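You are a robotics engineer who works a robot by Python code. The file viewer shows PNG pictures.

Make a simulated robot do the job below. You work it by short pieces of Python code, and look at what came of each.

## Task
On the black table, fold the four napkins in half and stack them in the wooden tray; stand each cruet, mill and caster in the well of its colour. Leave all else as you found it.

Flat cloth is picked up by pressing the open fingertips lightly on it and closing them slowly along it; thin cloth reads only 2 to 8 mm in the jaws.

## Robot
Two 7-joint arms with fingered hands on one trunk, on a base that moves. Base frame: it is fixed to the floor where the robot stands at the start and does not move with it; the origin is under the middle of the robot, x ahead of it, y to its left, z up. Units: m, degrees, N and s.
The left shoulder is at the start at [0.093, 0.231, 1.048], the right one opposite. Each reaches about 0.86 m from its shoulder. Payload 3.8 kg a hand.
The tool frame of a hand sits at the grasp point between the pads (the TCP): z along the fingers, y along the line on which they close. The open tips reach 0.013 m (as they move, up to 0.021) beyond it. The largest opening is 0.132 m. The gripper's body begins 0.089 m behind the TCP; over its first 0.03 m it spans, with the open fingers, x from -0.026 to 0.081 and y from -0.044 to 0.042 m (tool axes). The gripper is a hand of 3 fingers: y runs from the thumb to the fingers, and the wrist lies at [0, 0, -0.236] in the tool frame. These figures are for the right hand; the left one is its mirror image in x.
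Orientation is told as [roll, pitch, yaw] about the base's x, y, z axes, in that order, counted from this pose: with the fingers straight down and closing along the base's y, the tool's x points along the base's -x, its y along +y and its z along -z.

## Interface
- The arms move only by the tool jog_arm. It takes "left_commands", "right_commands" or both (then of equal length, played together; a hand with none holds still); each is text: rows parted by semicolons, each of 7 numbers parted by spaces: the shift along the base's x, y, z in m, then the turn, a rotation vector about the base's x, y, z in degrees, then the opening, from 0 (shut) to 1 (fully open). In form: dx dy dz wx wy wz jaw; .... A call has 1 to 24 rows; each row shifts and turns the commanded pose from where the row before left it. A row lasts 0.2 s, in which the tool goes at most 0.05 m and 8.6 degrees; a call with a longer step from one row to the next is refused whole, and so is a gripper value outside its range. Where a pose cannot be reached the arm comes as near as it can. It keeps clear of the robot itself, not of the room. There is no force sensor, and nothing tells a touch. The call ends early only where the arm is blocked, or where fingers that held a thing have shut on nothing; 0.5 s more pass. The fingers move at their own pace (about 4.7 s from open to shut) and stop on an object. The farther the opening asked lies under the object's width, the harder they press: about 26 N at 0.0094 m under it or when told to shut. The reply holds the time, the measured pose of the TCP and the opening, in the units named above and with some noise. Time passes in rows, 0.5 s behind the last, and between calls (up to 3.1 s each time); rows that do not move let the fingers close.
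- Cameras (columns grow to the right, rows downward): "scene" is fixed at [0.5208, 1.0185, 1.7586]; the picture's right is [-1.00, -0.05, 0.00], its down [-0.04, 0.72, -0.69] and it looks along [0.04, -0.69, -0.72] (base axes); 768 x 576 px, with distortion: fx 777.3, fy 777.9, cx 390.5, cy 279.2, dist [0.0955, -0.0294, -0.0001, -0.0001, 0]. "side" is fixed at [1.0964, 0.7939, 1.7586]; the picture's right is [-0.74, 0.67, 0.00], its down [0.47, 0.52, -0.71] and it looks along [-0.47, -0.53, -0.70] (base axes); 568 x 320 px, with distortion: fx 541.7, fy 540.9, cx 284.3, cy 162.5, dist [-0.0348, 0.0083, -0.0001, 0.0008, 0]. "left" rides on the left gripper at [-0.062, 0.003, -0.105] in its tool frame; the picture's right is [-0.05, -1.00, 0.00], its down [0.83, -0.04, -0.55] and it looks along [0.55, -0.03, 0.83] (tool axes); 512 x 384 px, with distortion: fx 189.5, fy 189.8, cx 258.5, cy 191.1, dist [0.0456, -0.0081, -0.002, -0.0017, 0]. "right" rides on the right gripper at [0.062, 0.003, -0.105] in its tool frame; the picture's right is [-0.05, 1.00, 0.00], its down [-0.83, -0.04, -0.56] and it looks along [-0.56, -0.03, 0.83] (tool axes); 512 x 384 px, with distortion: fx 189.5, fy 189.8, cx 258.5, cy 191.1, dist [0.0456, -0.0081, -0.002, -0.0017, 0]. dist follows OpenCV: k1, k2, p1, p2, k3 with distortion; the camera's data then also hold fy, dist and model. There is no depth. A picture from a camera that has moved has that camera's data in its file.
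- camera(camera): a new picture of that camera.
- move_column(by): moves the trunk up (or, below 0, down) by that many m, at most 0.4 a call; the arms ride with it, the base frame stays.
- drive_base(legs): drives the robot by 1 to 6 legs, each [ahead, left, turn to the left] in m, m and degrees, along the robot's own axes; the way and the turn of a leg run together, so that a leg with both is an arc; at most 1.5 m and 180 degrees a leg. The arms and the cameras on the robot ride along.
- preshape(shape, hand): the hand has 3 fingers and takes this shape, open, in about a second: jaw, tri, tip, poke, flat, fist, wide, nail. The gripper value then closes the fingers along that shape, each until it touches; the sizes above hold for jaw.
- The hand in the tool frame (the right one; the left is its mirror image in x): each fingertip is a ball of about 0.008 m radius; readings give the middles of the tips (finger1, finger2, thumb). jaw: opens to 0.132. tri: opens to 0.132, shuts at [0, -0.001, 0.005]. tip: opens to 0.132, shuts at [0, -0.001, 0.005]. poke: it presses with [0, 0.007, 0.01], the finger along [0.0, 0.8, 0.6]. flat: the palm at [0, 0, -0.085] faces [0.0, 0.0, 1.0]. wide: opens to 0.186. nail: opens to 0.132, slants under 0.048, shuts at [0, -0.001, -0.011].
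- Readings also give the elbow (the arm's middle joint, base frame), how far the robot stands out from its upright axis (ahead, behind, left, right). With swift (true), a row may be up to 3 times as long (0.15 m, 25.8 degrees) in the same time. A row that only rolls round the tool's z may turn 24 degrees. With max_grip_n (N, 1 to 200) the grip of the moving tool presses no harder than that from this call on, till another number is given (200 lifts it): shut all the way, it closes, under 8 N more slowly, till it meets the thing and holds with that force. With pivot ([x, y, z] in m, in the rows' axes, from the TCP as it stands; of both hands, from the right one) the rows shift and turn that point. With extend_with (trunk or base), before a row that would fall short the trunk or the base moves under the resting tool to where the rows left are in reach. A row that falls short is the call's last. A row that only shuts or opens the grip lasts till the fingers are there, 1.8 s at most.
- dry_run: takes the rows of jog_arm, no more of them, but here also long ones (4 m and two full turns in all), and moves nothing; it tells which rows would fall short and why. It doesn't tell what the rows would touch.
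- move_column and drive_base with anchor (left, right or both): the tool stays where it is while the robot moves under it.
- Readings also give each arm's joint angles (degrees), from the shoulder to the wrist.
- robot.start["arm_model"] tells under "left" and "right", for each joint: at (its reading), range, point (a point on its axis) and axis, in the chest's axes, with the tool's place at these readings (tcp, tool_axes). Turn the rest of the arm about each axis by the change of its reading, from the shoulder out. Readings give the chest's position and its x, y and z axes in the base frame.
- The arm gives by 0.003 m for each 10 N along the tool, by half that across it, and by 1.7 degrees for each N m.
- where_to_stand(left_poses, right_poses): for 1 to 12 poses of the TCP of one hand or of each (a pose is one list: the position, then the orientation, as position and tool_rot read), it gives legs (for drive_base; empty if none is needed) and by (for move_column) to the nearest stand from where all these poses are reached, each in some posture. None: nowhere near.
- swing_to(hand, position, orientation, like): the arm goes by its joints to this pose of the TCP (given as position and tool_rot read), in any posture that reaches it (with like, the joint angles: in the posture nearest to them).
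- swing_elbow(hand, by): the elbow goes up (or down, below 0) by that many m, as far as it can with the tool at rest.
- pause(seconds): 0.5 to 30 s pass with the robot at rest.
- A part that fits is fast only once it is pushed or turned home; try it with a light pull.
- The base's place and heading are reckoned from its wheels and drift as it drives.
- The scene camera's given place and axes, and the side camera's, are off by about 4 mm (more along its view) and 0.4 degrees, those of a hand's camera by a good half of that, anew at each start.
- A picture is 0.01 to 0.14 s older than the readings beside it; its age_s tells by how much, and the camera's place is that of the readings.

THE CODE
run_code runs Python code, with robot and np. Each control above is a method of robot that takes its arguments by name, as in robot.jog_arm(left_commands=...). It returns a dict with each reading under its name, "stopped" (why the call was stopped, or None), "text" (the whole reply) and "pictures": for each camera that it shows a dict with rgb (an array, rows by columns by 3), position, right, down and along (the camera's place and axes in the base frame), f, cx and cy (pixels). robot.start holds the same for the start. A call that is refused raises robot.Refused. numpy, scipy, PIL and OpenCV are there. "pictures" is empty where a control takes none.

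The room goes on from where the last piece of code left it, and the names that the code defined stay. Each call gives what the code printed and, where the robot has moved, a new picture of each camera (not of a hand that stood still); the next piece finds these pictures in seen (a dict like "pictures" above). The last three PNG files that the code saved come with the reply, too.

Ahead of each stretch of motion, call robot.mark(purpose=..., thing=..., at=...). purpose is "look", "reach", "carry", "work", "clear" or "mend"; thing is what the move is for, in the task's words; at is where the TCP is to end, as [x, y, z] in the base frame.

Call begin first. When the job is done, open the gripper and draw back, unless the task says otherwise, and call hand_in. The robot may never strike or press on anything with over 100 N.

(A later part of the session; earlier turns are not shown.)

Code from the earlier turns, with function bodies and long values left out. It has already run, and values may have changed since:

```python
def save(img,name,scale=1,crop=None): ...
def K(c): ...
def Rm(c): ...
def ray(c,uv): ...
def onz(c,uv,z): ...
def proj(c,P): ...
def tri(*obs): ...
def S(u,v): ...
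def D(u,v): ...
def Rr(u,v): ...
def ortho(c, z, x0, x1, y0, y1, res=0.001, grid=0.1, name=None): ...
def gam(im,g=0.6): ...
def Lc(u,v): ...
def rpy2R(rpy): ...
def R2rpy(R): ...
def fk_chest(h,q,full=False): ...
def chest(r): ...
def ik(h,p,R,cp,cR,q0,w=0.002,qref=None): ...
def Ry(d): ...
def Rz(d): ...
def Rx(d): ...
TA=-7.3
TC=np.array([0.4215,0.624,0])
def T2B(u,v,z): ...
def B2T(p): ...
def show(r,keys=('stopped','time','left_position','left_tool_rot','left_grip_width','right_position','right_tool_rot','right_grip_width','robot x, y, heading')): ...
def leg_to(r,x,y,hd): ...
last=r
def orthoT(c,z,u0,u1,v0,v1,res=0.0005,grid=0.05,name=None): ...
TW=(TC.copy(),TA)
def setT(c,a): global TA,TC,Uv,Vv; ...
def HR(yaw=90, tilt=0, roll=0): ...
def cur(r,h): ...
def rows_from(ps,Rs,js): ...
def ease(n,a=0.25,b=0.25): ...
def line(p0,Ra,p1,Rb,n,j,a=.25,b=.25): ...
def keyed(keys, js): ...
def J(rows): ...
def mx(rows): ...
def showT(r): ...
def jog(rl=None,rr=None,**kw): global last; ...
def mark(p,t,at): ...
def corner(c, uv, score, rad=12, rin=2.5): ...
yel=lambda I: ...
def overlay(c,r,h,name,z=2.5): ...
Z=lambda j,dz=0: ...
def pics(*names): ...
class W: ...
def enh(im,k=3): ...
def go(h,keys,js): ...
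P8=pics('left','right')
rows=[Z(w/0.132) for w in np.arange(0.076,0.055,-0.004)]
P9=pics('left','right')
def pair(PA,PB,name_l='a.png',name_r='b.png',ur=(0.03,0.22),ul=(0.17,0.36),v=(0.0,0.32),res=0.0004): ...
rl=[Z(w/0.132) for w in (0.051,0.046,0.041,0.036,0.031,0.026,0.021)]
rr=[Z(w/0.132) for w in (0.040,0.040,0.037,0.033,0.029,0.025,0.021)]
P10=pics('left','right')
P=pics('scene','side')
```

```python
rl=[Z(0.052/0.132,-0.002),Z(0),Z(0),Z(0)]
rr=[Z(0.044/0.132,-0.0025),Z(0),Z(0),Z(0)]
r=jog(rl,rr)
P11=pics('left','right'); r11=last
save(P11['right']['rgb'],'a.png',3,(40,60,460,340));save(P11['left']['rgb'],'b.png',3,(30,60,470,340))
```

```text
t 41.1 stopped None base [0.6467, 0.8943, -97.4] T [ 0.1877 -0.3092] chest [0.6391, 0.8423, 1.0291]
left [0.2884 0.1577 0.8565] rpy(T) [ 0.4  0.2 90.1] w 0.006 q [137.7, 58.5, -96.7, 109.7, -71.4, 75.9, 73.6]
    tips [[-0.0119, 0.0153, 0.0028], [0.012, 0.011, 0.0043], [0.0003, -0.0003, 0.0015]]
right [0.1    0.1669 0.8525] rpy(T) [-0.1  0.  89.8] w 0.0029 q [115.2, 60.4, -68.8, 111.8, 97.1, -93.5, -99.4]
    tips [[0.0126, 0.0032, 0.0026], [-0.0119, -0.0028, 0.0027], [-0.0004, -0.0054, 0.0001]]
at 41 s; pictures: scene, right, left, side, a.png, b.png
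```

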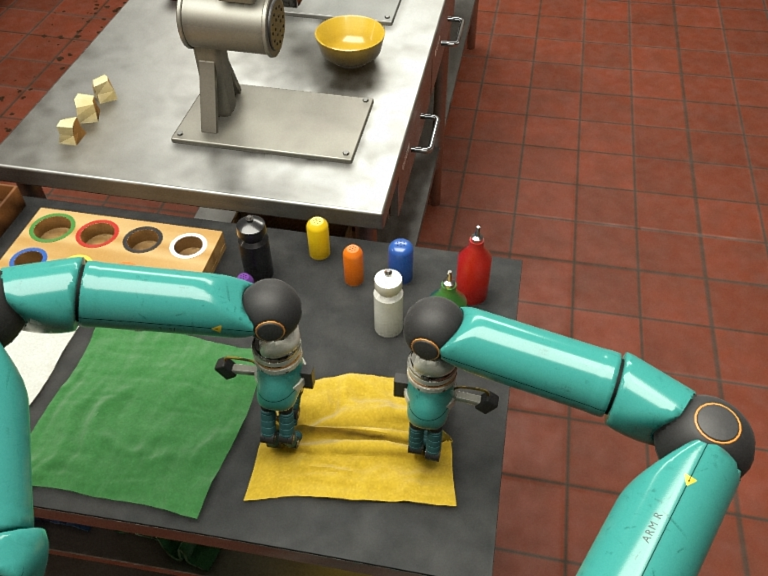

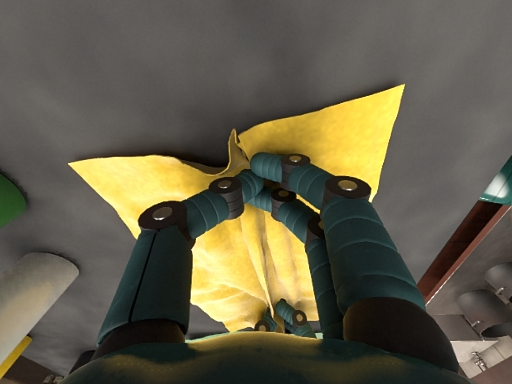

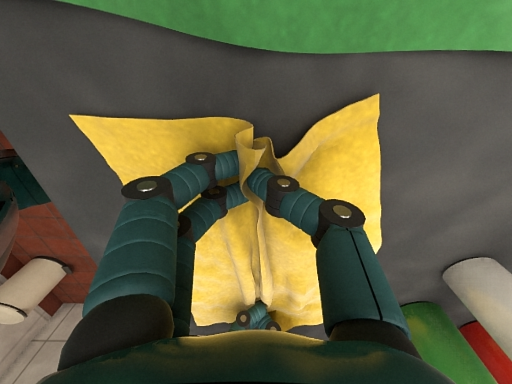

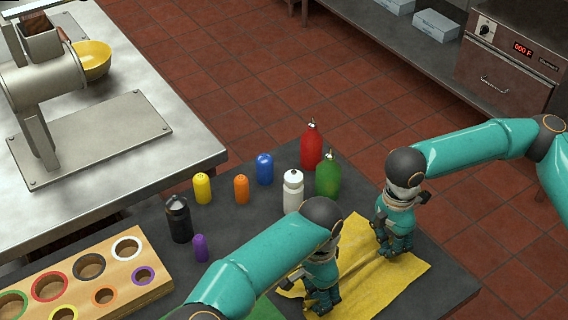

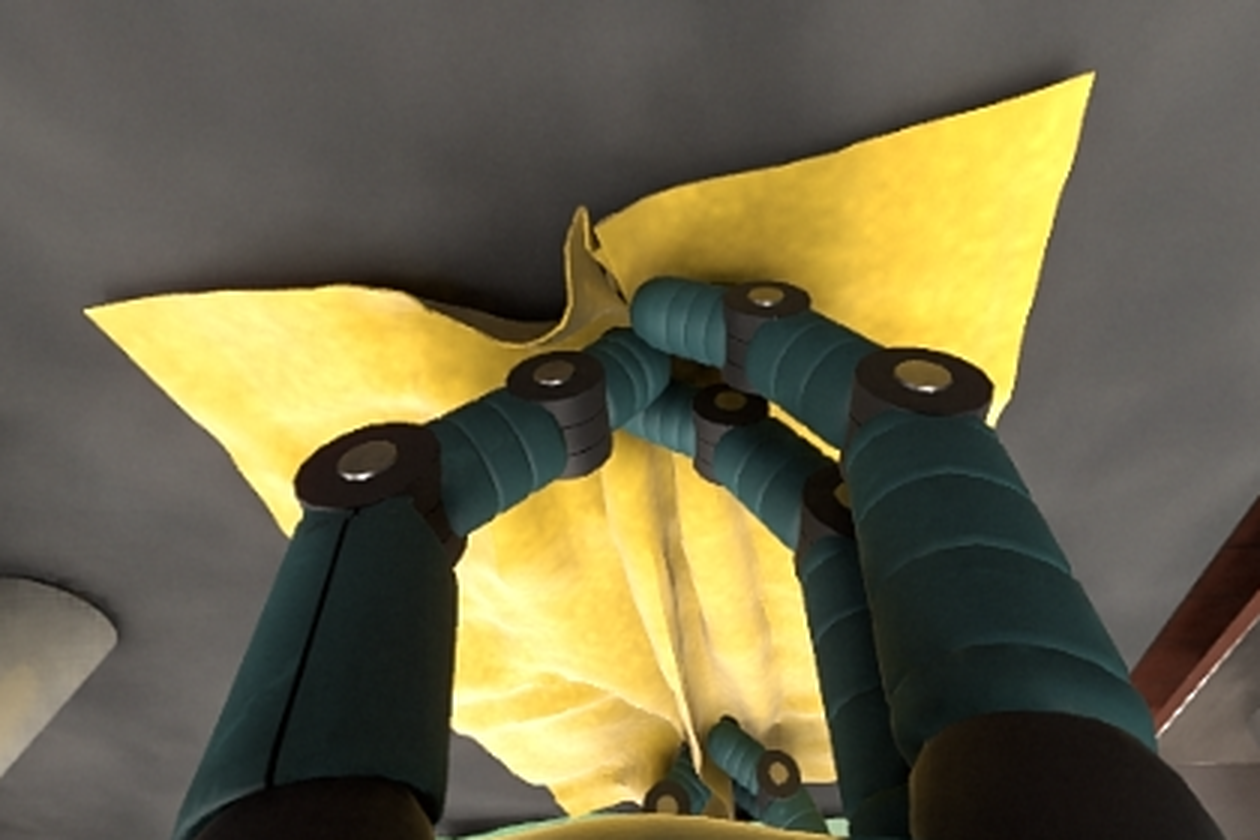

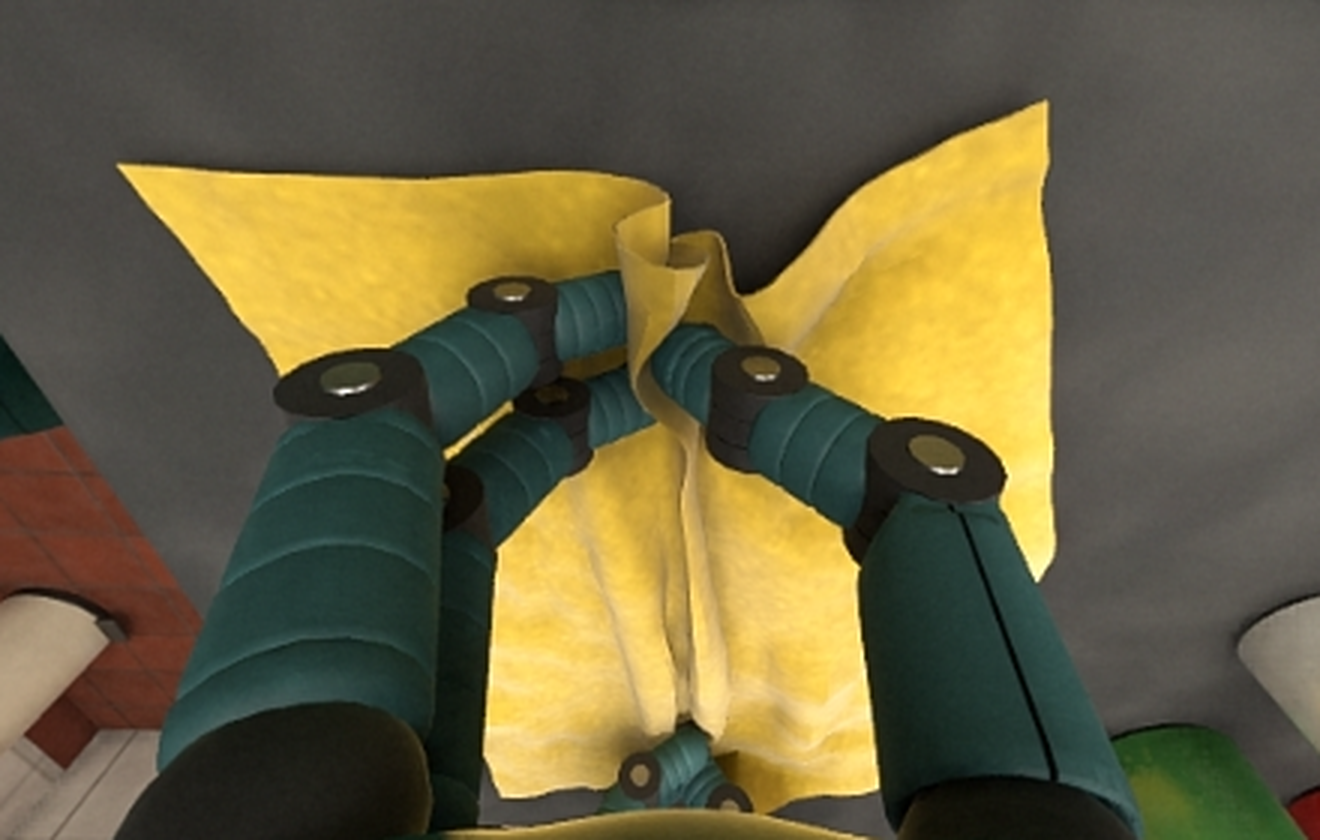

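```python
mark('work','yellow napkin',T2B(0.100,0.167,0.885))
rows=[Z(0,d) for d in (0.003,0.006,0.008,0.008,0.006,0.003)]
r=jog(rows,rows)
P12=pics('left','right'); r12=last
save(P12['right']['rgb'],'a.png',3,(40,60,460,340));save(P12['left']['rgb'],'b.png',3,(30,60,470,340))
```

```text
t 42.5 stopped stopped in row 6 (right hand): the held thing left the tool; the commanded pose is now the measured one base [0.6467, 0.8943, -97.4] T [ 0.1877 -0.3092] chest [0.639, 0.8417, 1.0291]
left [0.2887 0.1582 0.8872] rpy(T) [ 0.5  0.1 90.2] w 0.0058 q [140.1, 59.2, -94.7, 108.4, -68.3, 79.5, 72.4]
    tips [[-0.0109, 0.014, 0.001], [0.0116, 0.0111, 0.0044], [0.0006, 0.0, 0.0006]]
right [0.1    0.1674 0.8818] rpy(T) [ 0.   0.  89.8] w 0.0 q [117.7, 60.5, -66.8, 110.6, 100.1, -96.5, -99.7]
    tips [[0.0117, -0.0013, 0.002], [-0.012, -0.0047, 0.0022], [0.0001, -0.0023, -0.0012]]
at 43 s; pictures: scene, right, left, side, a.png, b.png
```

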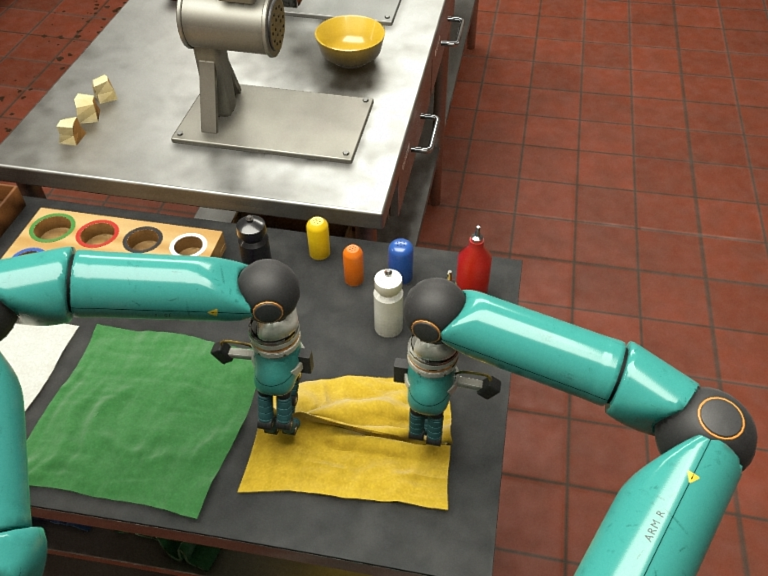

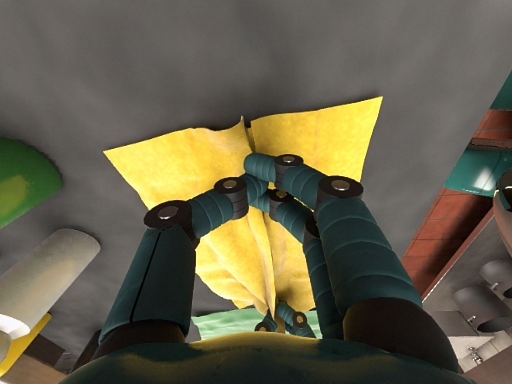

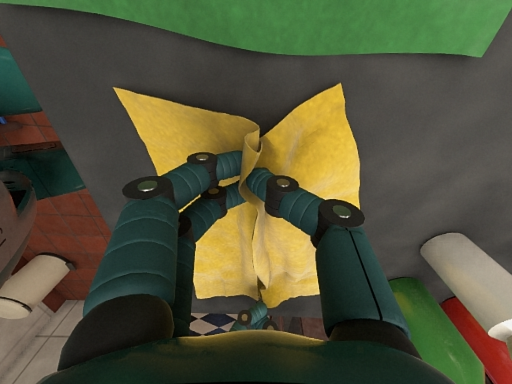

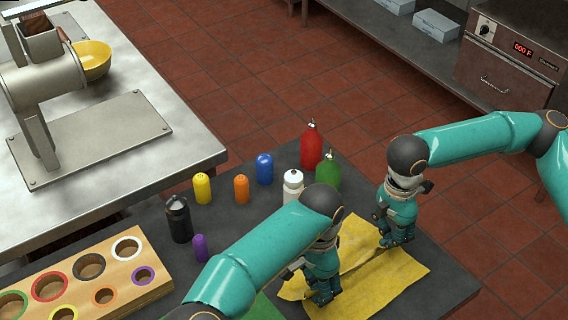

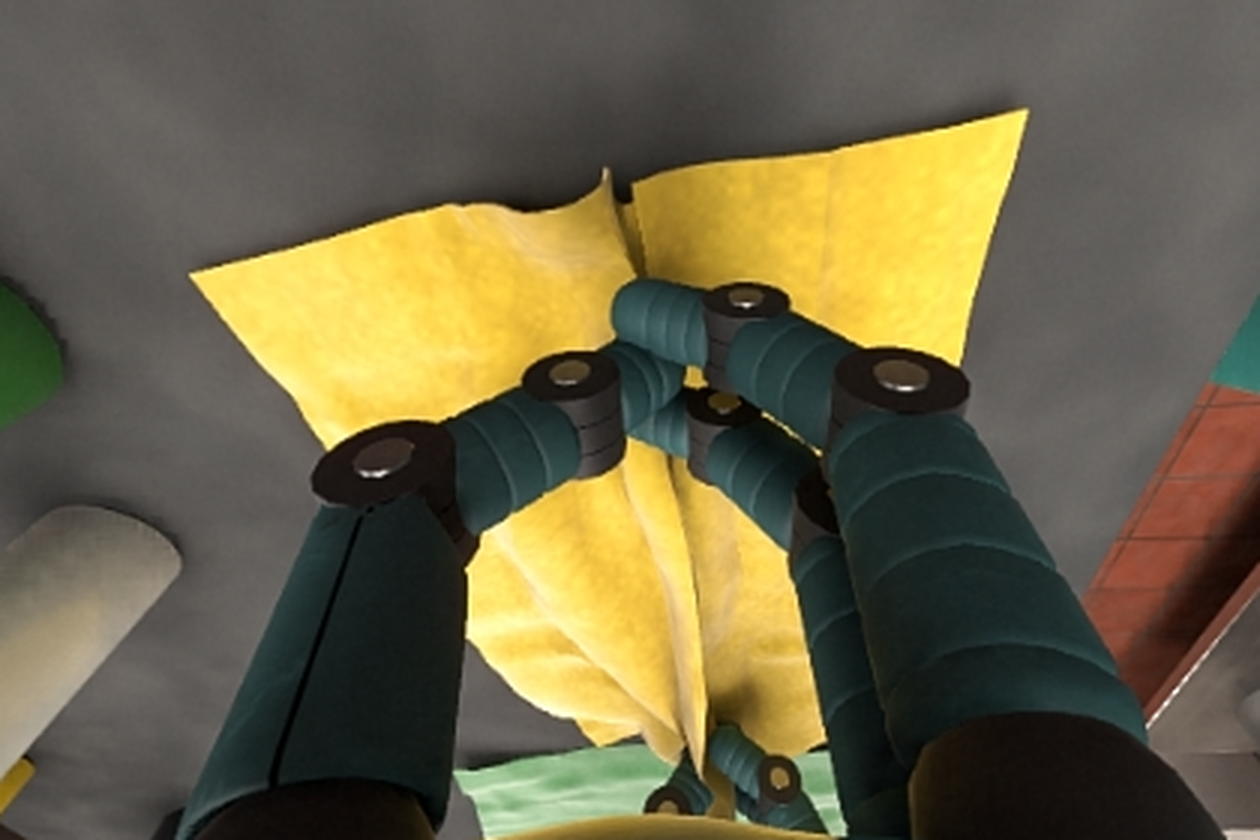

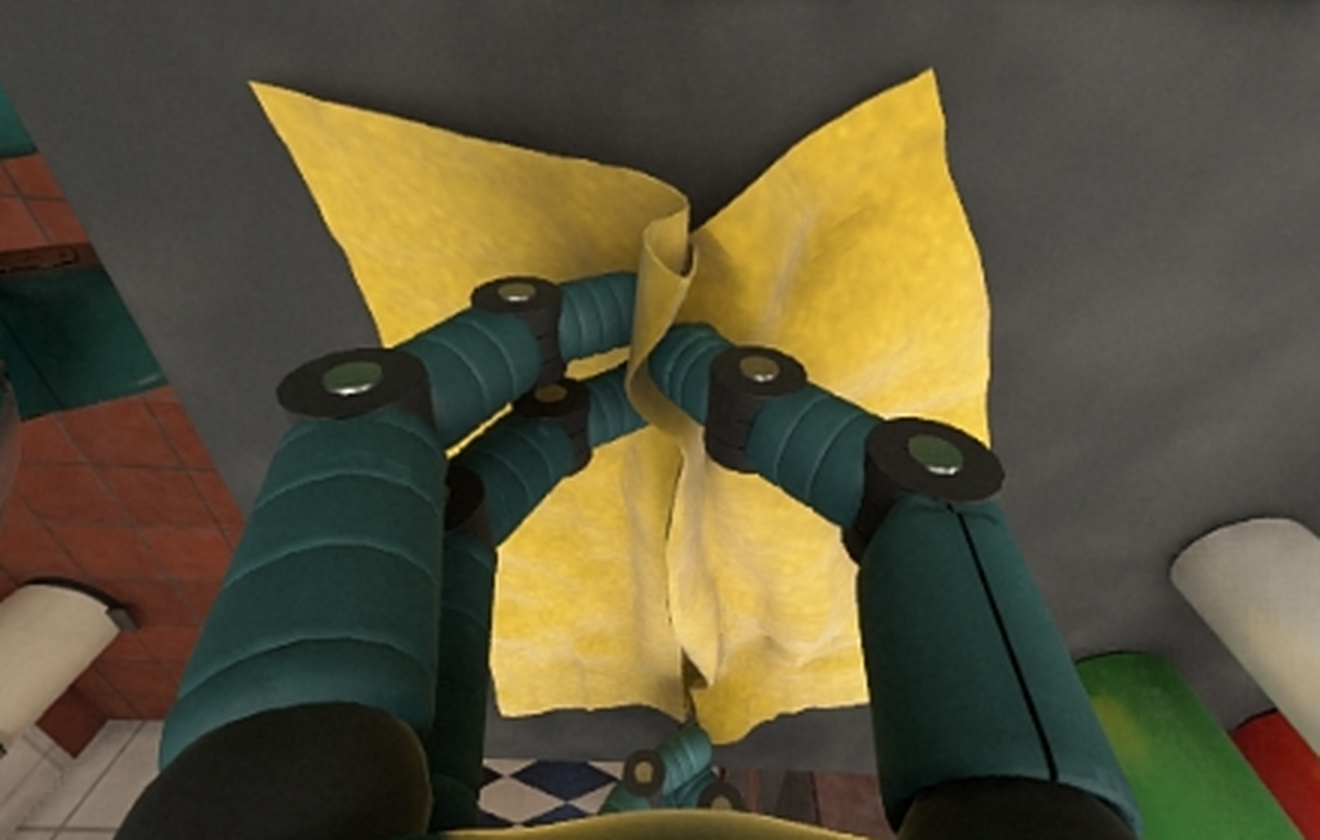

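```python
a=orthoT(P12['right'],0.843,0.03,0.25,0.03,0.3,res=0.0004);b=orthoT(P12['left'],0.845,0.03,0.36,0.03,0.3,res=0.0004)
save(np.hstack([b,a]),'a.png')
P=pics('scene','side')
save(P['scene']['rgb'],'b.png',5,(230,350,480,530)); save(P['side']['rgb'],'c.png',7,(270,190,450,320))
```

```text
at 43 s; pictures: a.png, b.png, c.png
```

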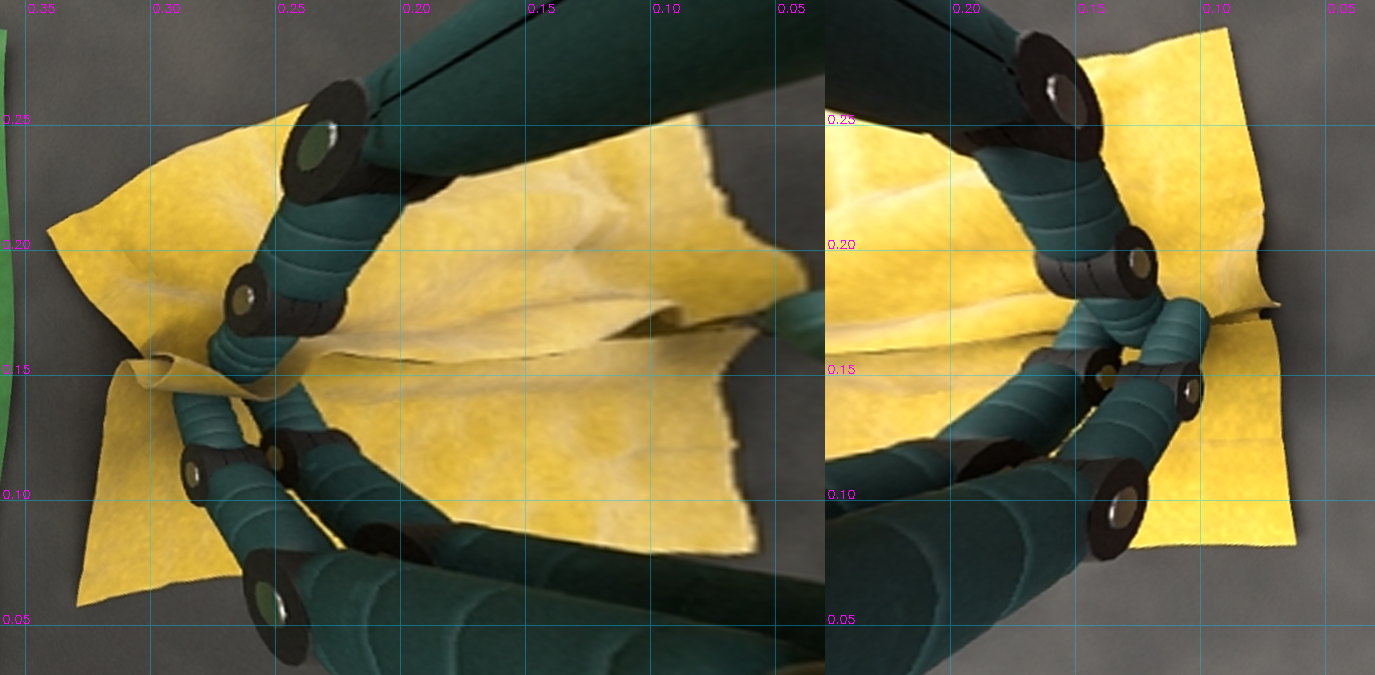

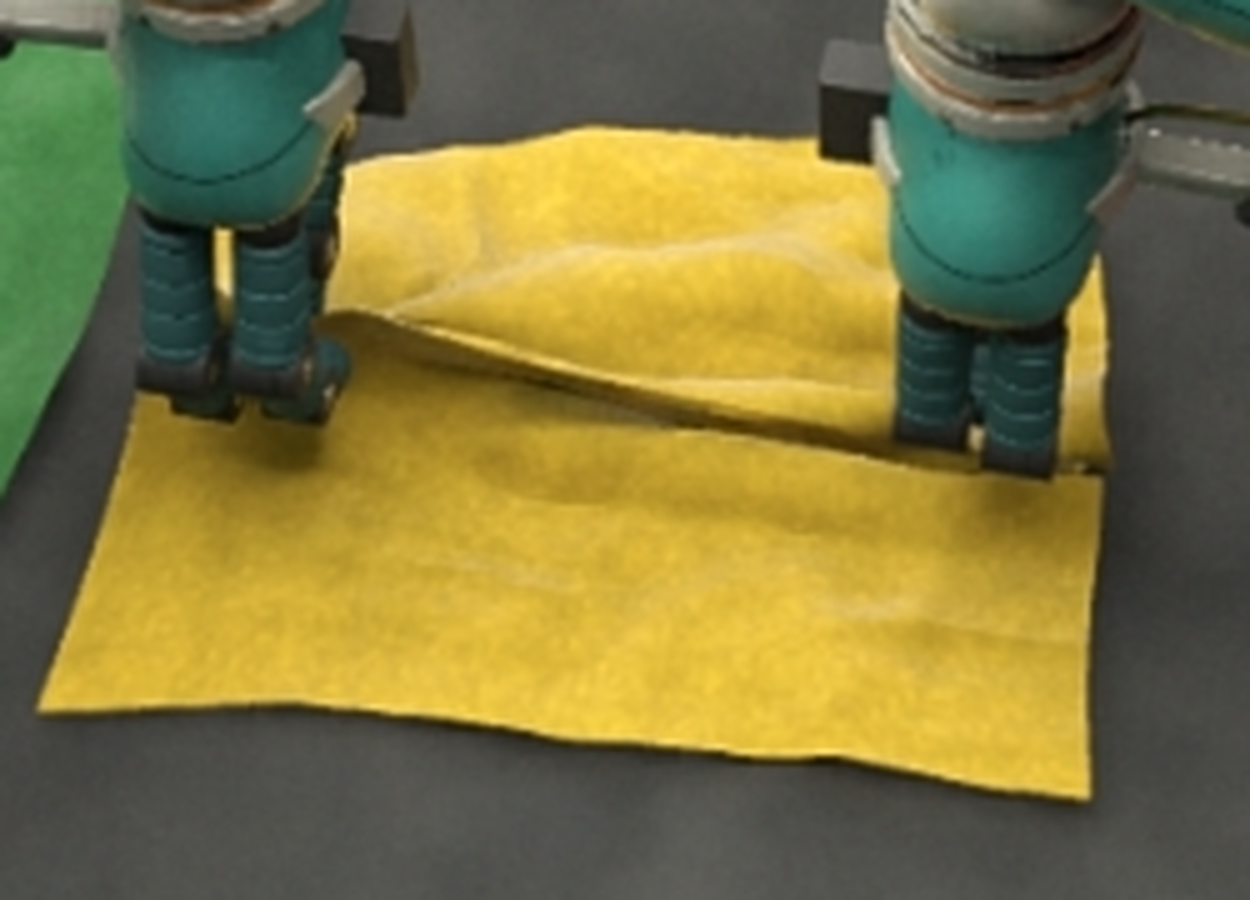

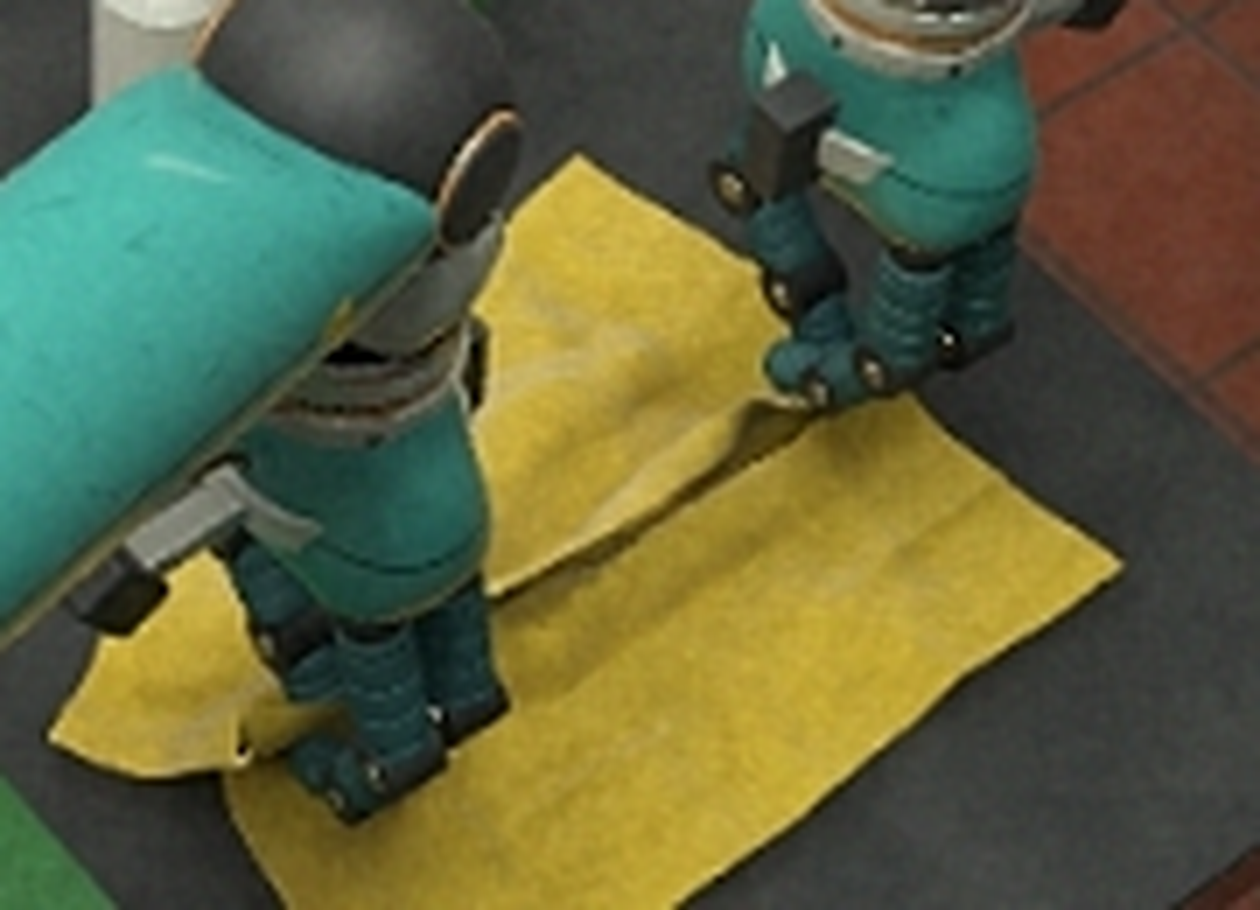

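```python
def toO(c):
    R=Rz(TA-TW[1]); d=dict(c); d['position']=TC+R@(np.array(c['position'])-TW[0])
    for k in('right','down','along'): d[k]=R@np.array(c[k])
    return d
sdo=toO(P['side']); sco=toO(P['scene'])
print('hump',[ (B2T(p),e) for p,e in[tri((sdo,(378.6,247.1)),(P12['left'],(268.3,286)))]])
print('near right corner',[(B2T(p),e) for p,e in[tri((sdo,(270+1123/7,190+567/7)),(P12['right'],(40+1028/3,60+109/3)),(P12['left'],(30+498/3,60+716/3)))]])
print('far right corner',[(B2T(p),e) for p,e in[tri((sdo,(270+579/7,190+154/7)),(P12['right'],(40+190/3,60+273/3)))]])
print('edge apex',[(B2T(p),e) for p,e in[tri((P12['left'],(30+715/3,60+742/3)),(P12['right'],(40+560/3,60+210/3)))]])
```

```text
hump [(array([0.1118, 0.1808, 0.8551]), np.float64(0.0015493406461183981))]
near right corner [(array([0.0614, 0.082 , 0.8472]), np.float64(0.002721851160966704))]
far right corner [(array([0.0889, 0.2894, 0.8445]), np.float64(0.0017453078080751042))]
edge apex [(array([0.0722, 0.1849, 0.8614]), np.float64(0.002190766097255195))]
at 43 s; pictures: none, as the robot has not moved
```

```python
mark('mend','yellow napkin',T2B(0.108,0.182,0.85))
W0=0.045/0.132
rr=go('right',[(8,(0.108,0.182,0.876),HR()),(14,(0.108,0.182,0.8492),HR())],W0)
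r=jog(None,rr)
P13=pics('left','right'); r13=last
save(P13['right']['rgb'],'a.png',3,(40,60,460,340))
```

```text
t 46.1 stopped None base [0.6467, 0.8943, -97.4] T [ 0.1877 -0.3092] chest [0.6391, 0.842, 1.0292]
left [0.2886 0.1579 0.8875] rpy(T) [ 0.5  0.1 90.1] w 0.0058 q [140.0, 59.2, -94.7, 108.4, -68.3, 79.5, 72.4]
    tips [[-0.0109, 0.014, 0.001], [0.0116, 0.0111, 0.0044], [0.0006, 0.0, 0.0006]]
right [0.1081 0.182  0.8521] rpy(T) [ 0.   0.  89.8] w 0.0461 q [114.9, 57.9, -68.2, 107.7, 96.2, -94.5, -101.3]
    tips [[0.012, 0.0304, 0.0049], [-0.0116, 0.0303, 0.0056], [-0.0007, -0.0317, 0.0046]]
at 46 s; pictures: scene, right, side, a.png
```

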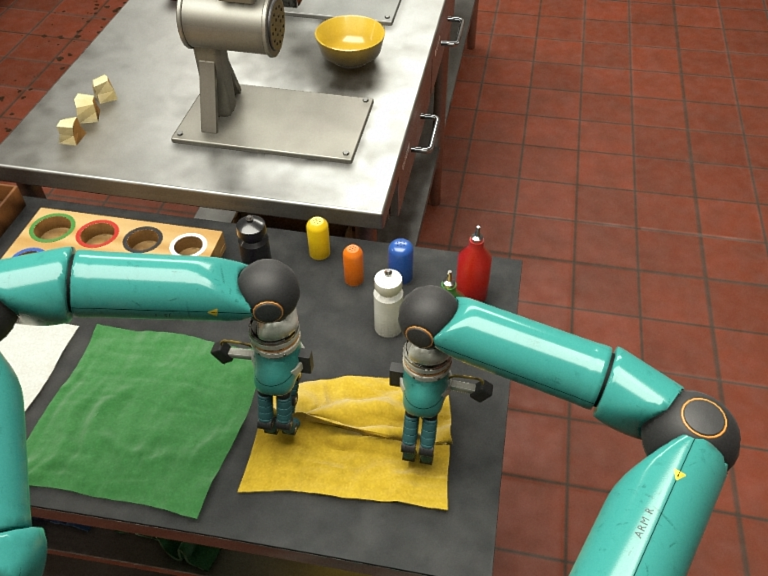

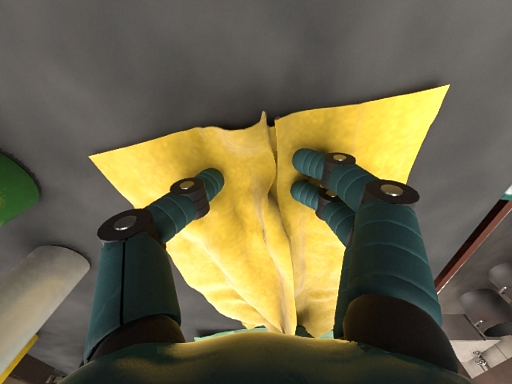

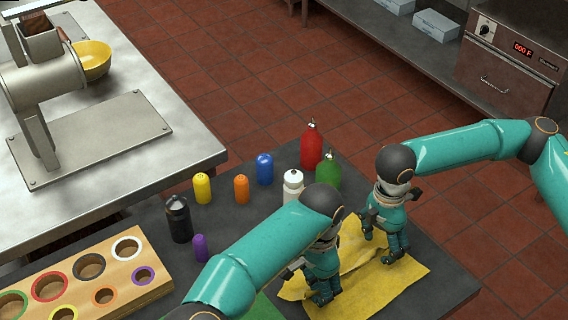

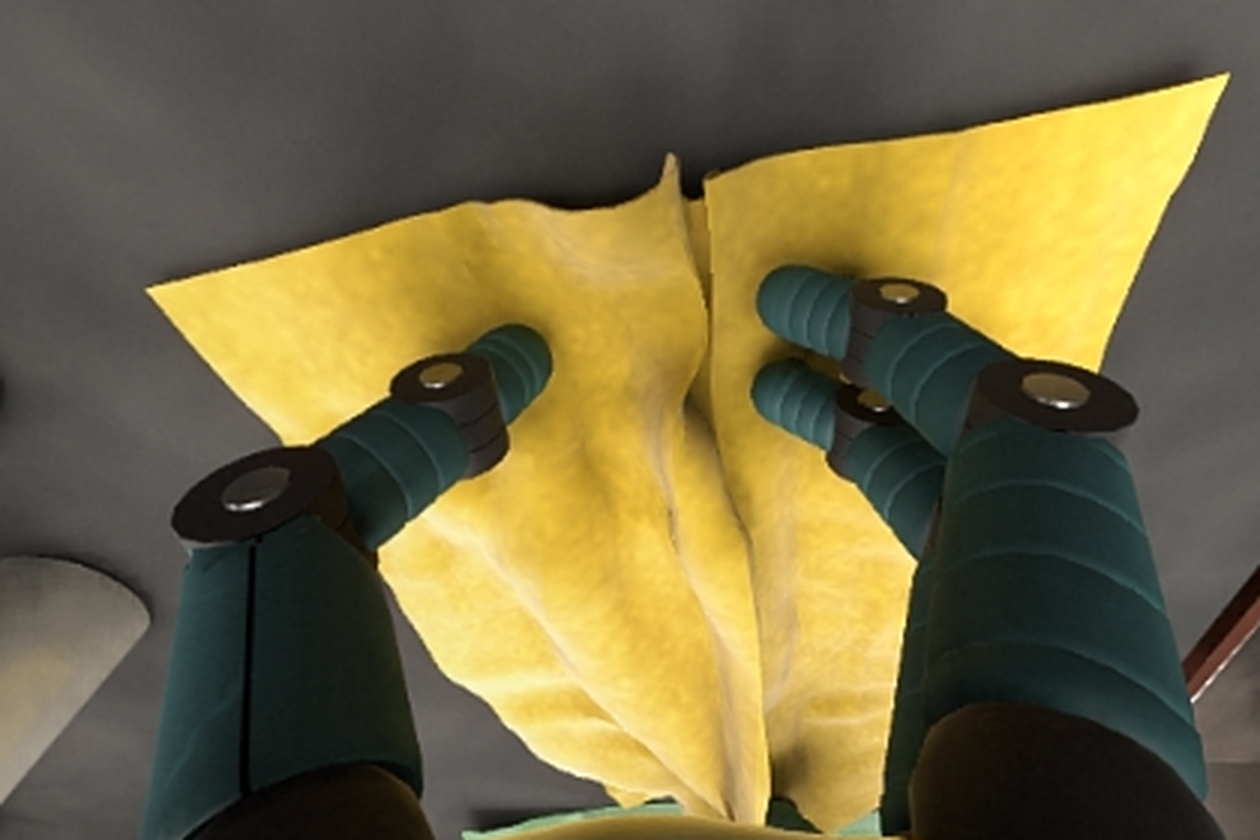

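```python
r=jog(None,[Z(0),Z(0)])
P14=pics('left','right'); r14=last
save(P14['right']['rgb'],'a.png',3,(40,60,460,340))
```

```text
t 48.9 stopped None base [0.6467, 0.8943, -97.4] T [ 0.1877 -0.3092] chest [0.6391, 0.8419, 1.0291]
left [0.2887 0.158  0.8874] rpy(T) [ 0.5  0.1 90.1] w 0.0058 q [140.1, 59.2, -94.7, 108.4, -68.3, 79.5, 72.4]
    tips [[-0.0109, 0.014, 0.001], [0.0116, 0.0111, 0.0044], [0.0006, 0.0, 0.0006]]
right [0.1081 0.1817 0.8511] rpy(T) [ 0.1  0.  89.8] w 0.0096 q [114.9, 57.9, -68.3, 107.7, 96.2, -94.4, -101.3]
    tips [[0.0124, 0.0183, 0.0029], [-0.0121, 0.0176, 0.0025], [0.0, 0.0063, -0.0017]]
at 49 s; pictures: scene, right, side, a.png
```

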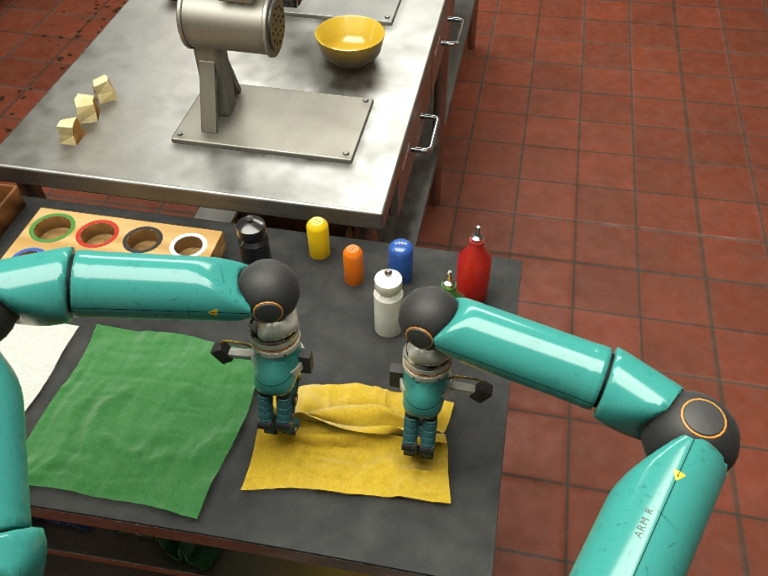

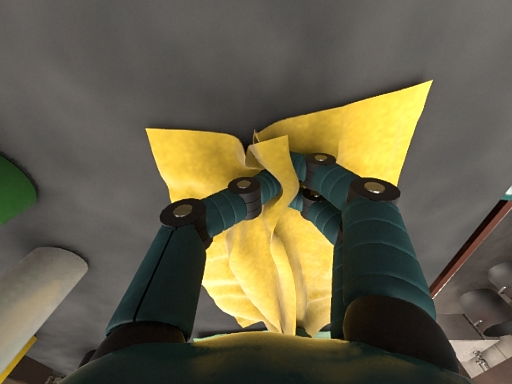

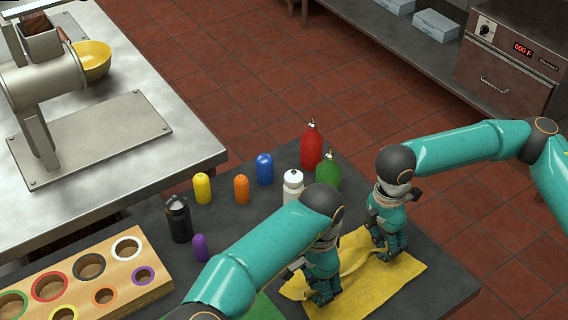

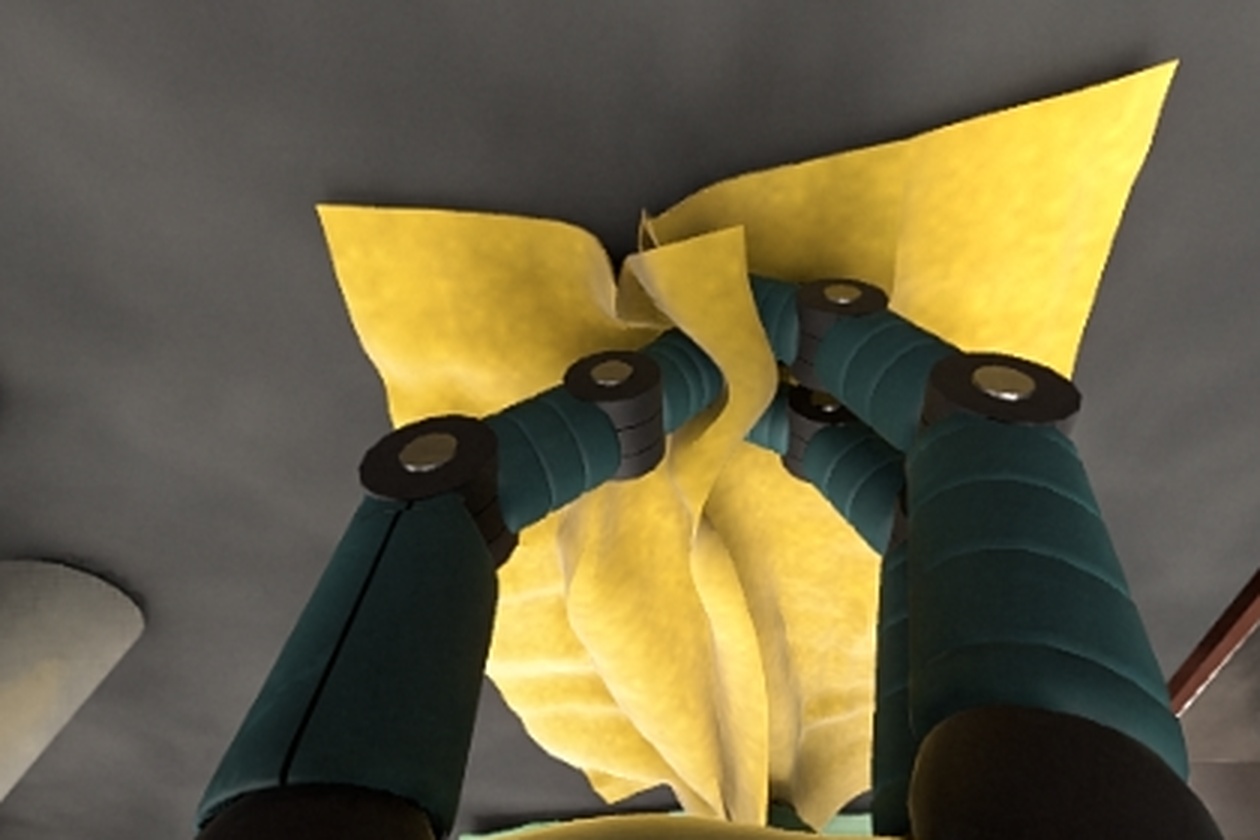

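```python
mark('work','yellow napkin',T2B(0.104,0.165,1.01))
rl=go('left',[(4,(0.289,0.159,0.895),HR()),(14,(0.292,0.165,1.015),HR())],0)
rr=go('right',[(4,(0.107,0.178,0.89),HR()),(14,(0.104,0.165,1.012),HR())],0)
r=jog(rl,rr)
P15=pics('left','right','scene','side'); r15=last
save(P15['right']['rgb'],'a.png',2.5);save(P15['left']['rgb'],'b.png',2.5)
save(np.hstack([P15['scene']['rgb'][270:490,220:500],P15['side']['rgb'][100:320,230:510]]),'c.png',2.8)
```

```text
t 52.2 stopped None base [0.6467, 0.8942, -97.4] T [ 0.1877 -0.3091] chest [0.639, 0.8418, 1.0292]
left [0.2914 0.165  1.0152] rpy(T) [ 0.1  0.  90.1] w 0.0058 q [149.8, 59.3, -88.6, 96.5, -58.5, 94.5, 66.4]
    tips [[-0.0109, 0.014, 0.001], [0.0116, 0.0111, 0.0044], [0.0006, 0.0, 0.0006]]
right [0.1042 0.1656 1.0103] rpy(T) [ 0.1  0.2 90.2] w 0.0055 q [136.0, 60.6, -69.4, 100.0, 114.1, -104.4, -103.7]
    tips [[0.0131, 0.0167, 0.0031], [-0.0113, 0.0173, 0.0039], [-0.0005, 0.0071, -0.0009]]
at 52 s; pictures: scene, right, left, side, a.png, b.png, c.png
```

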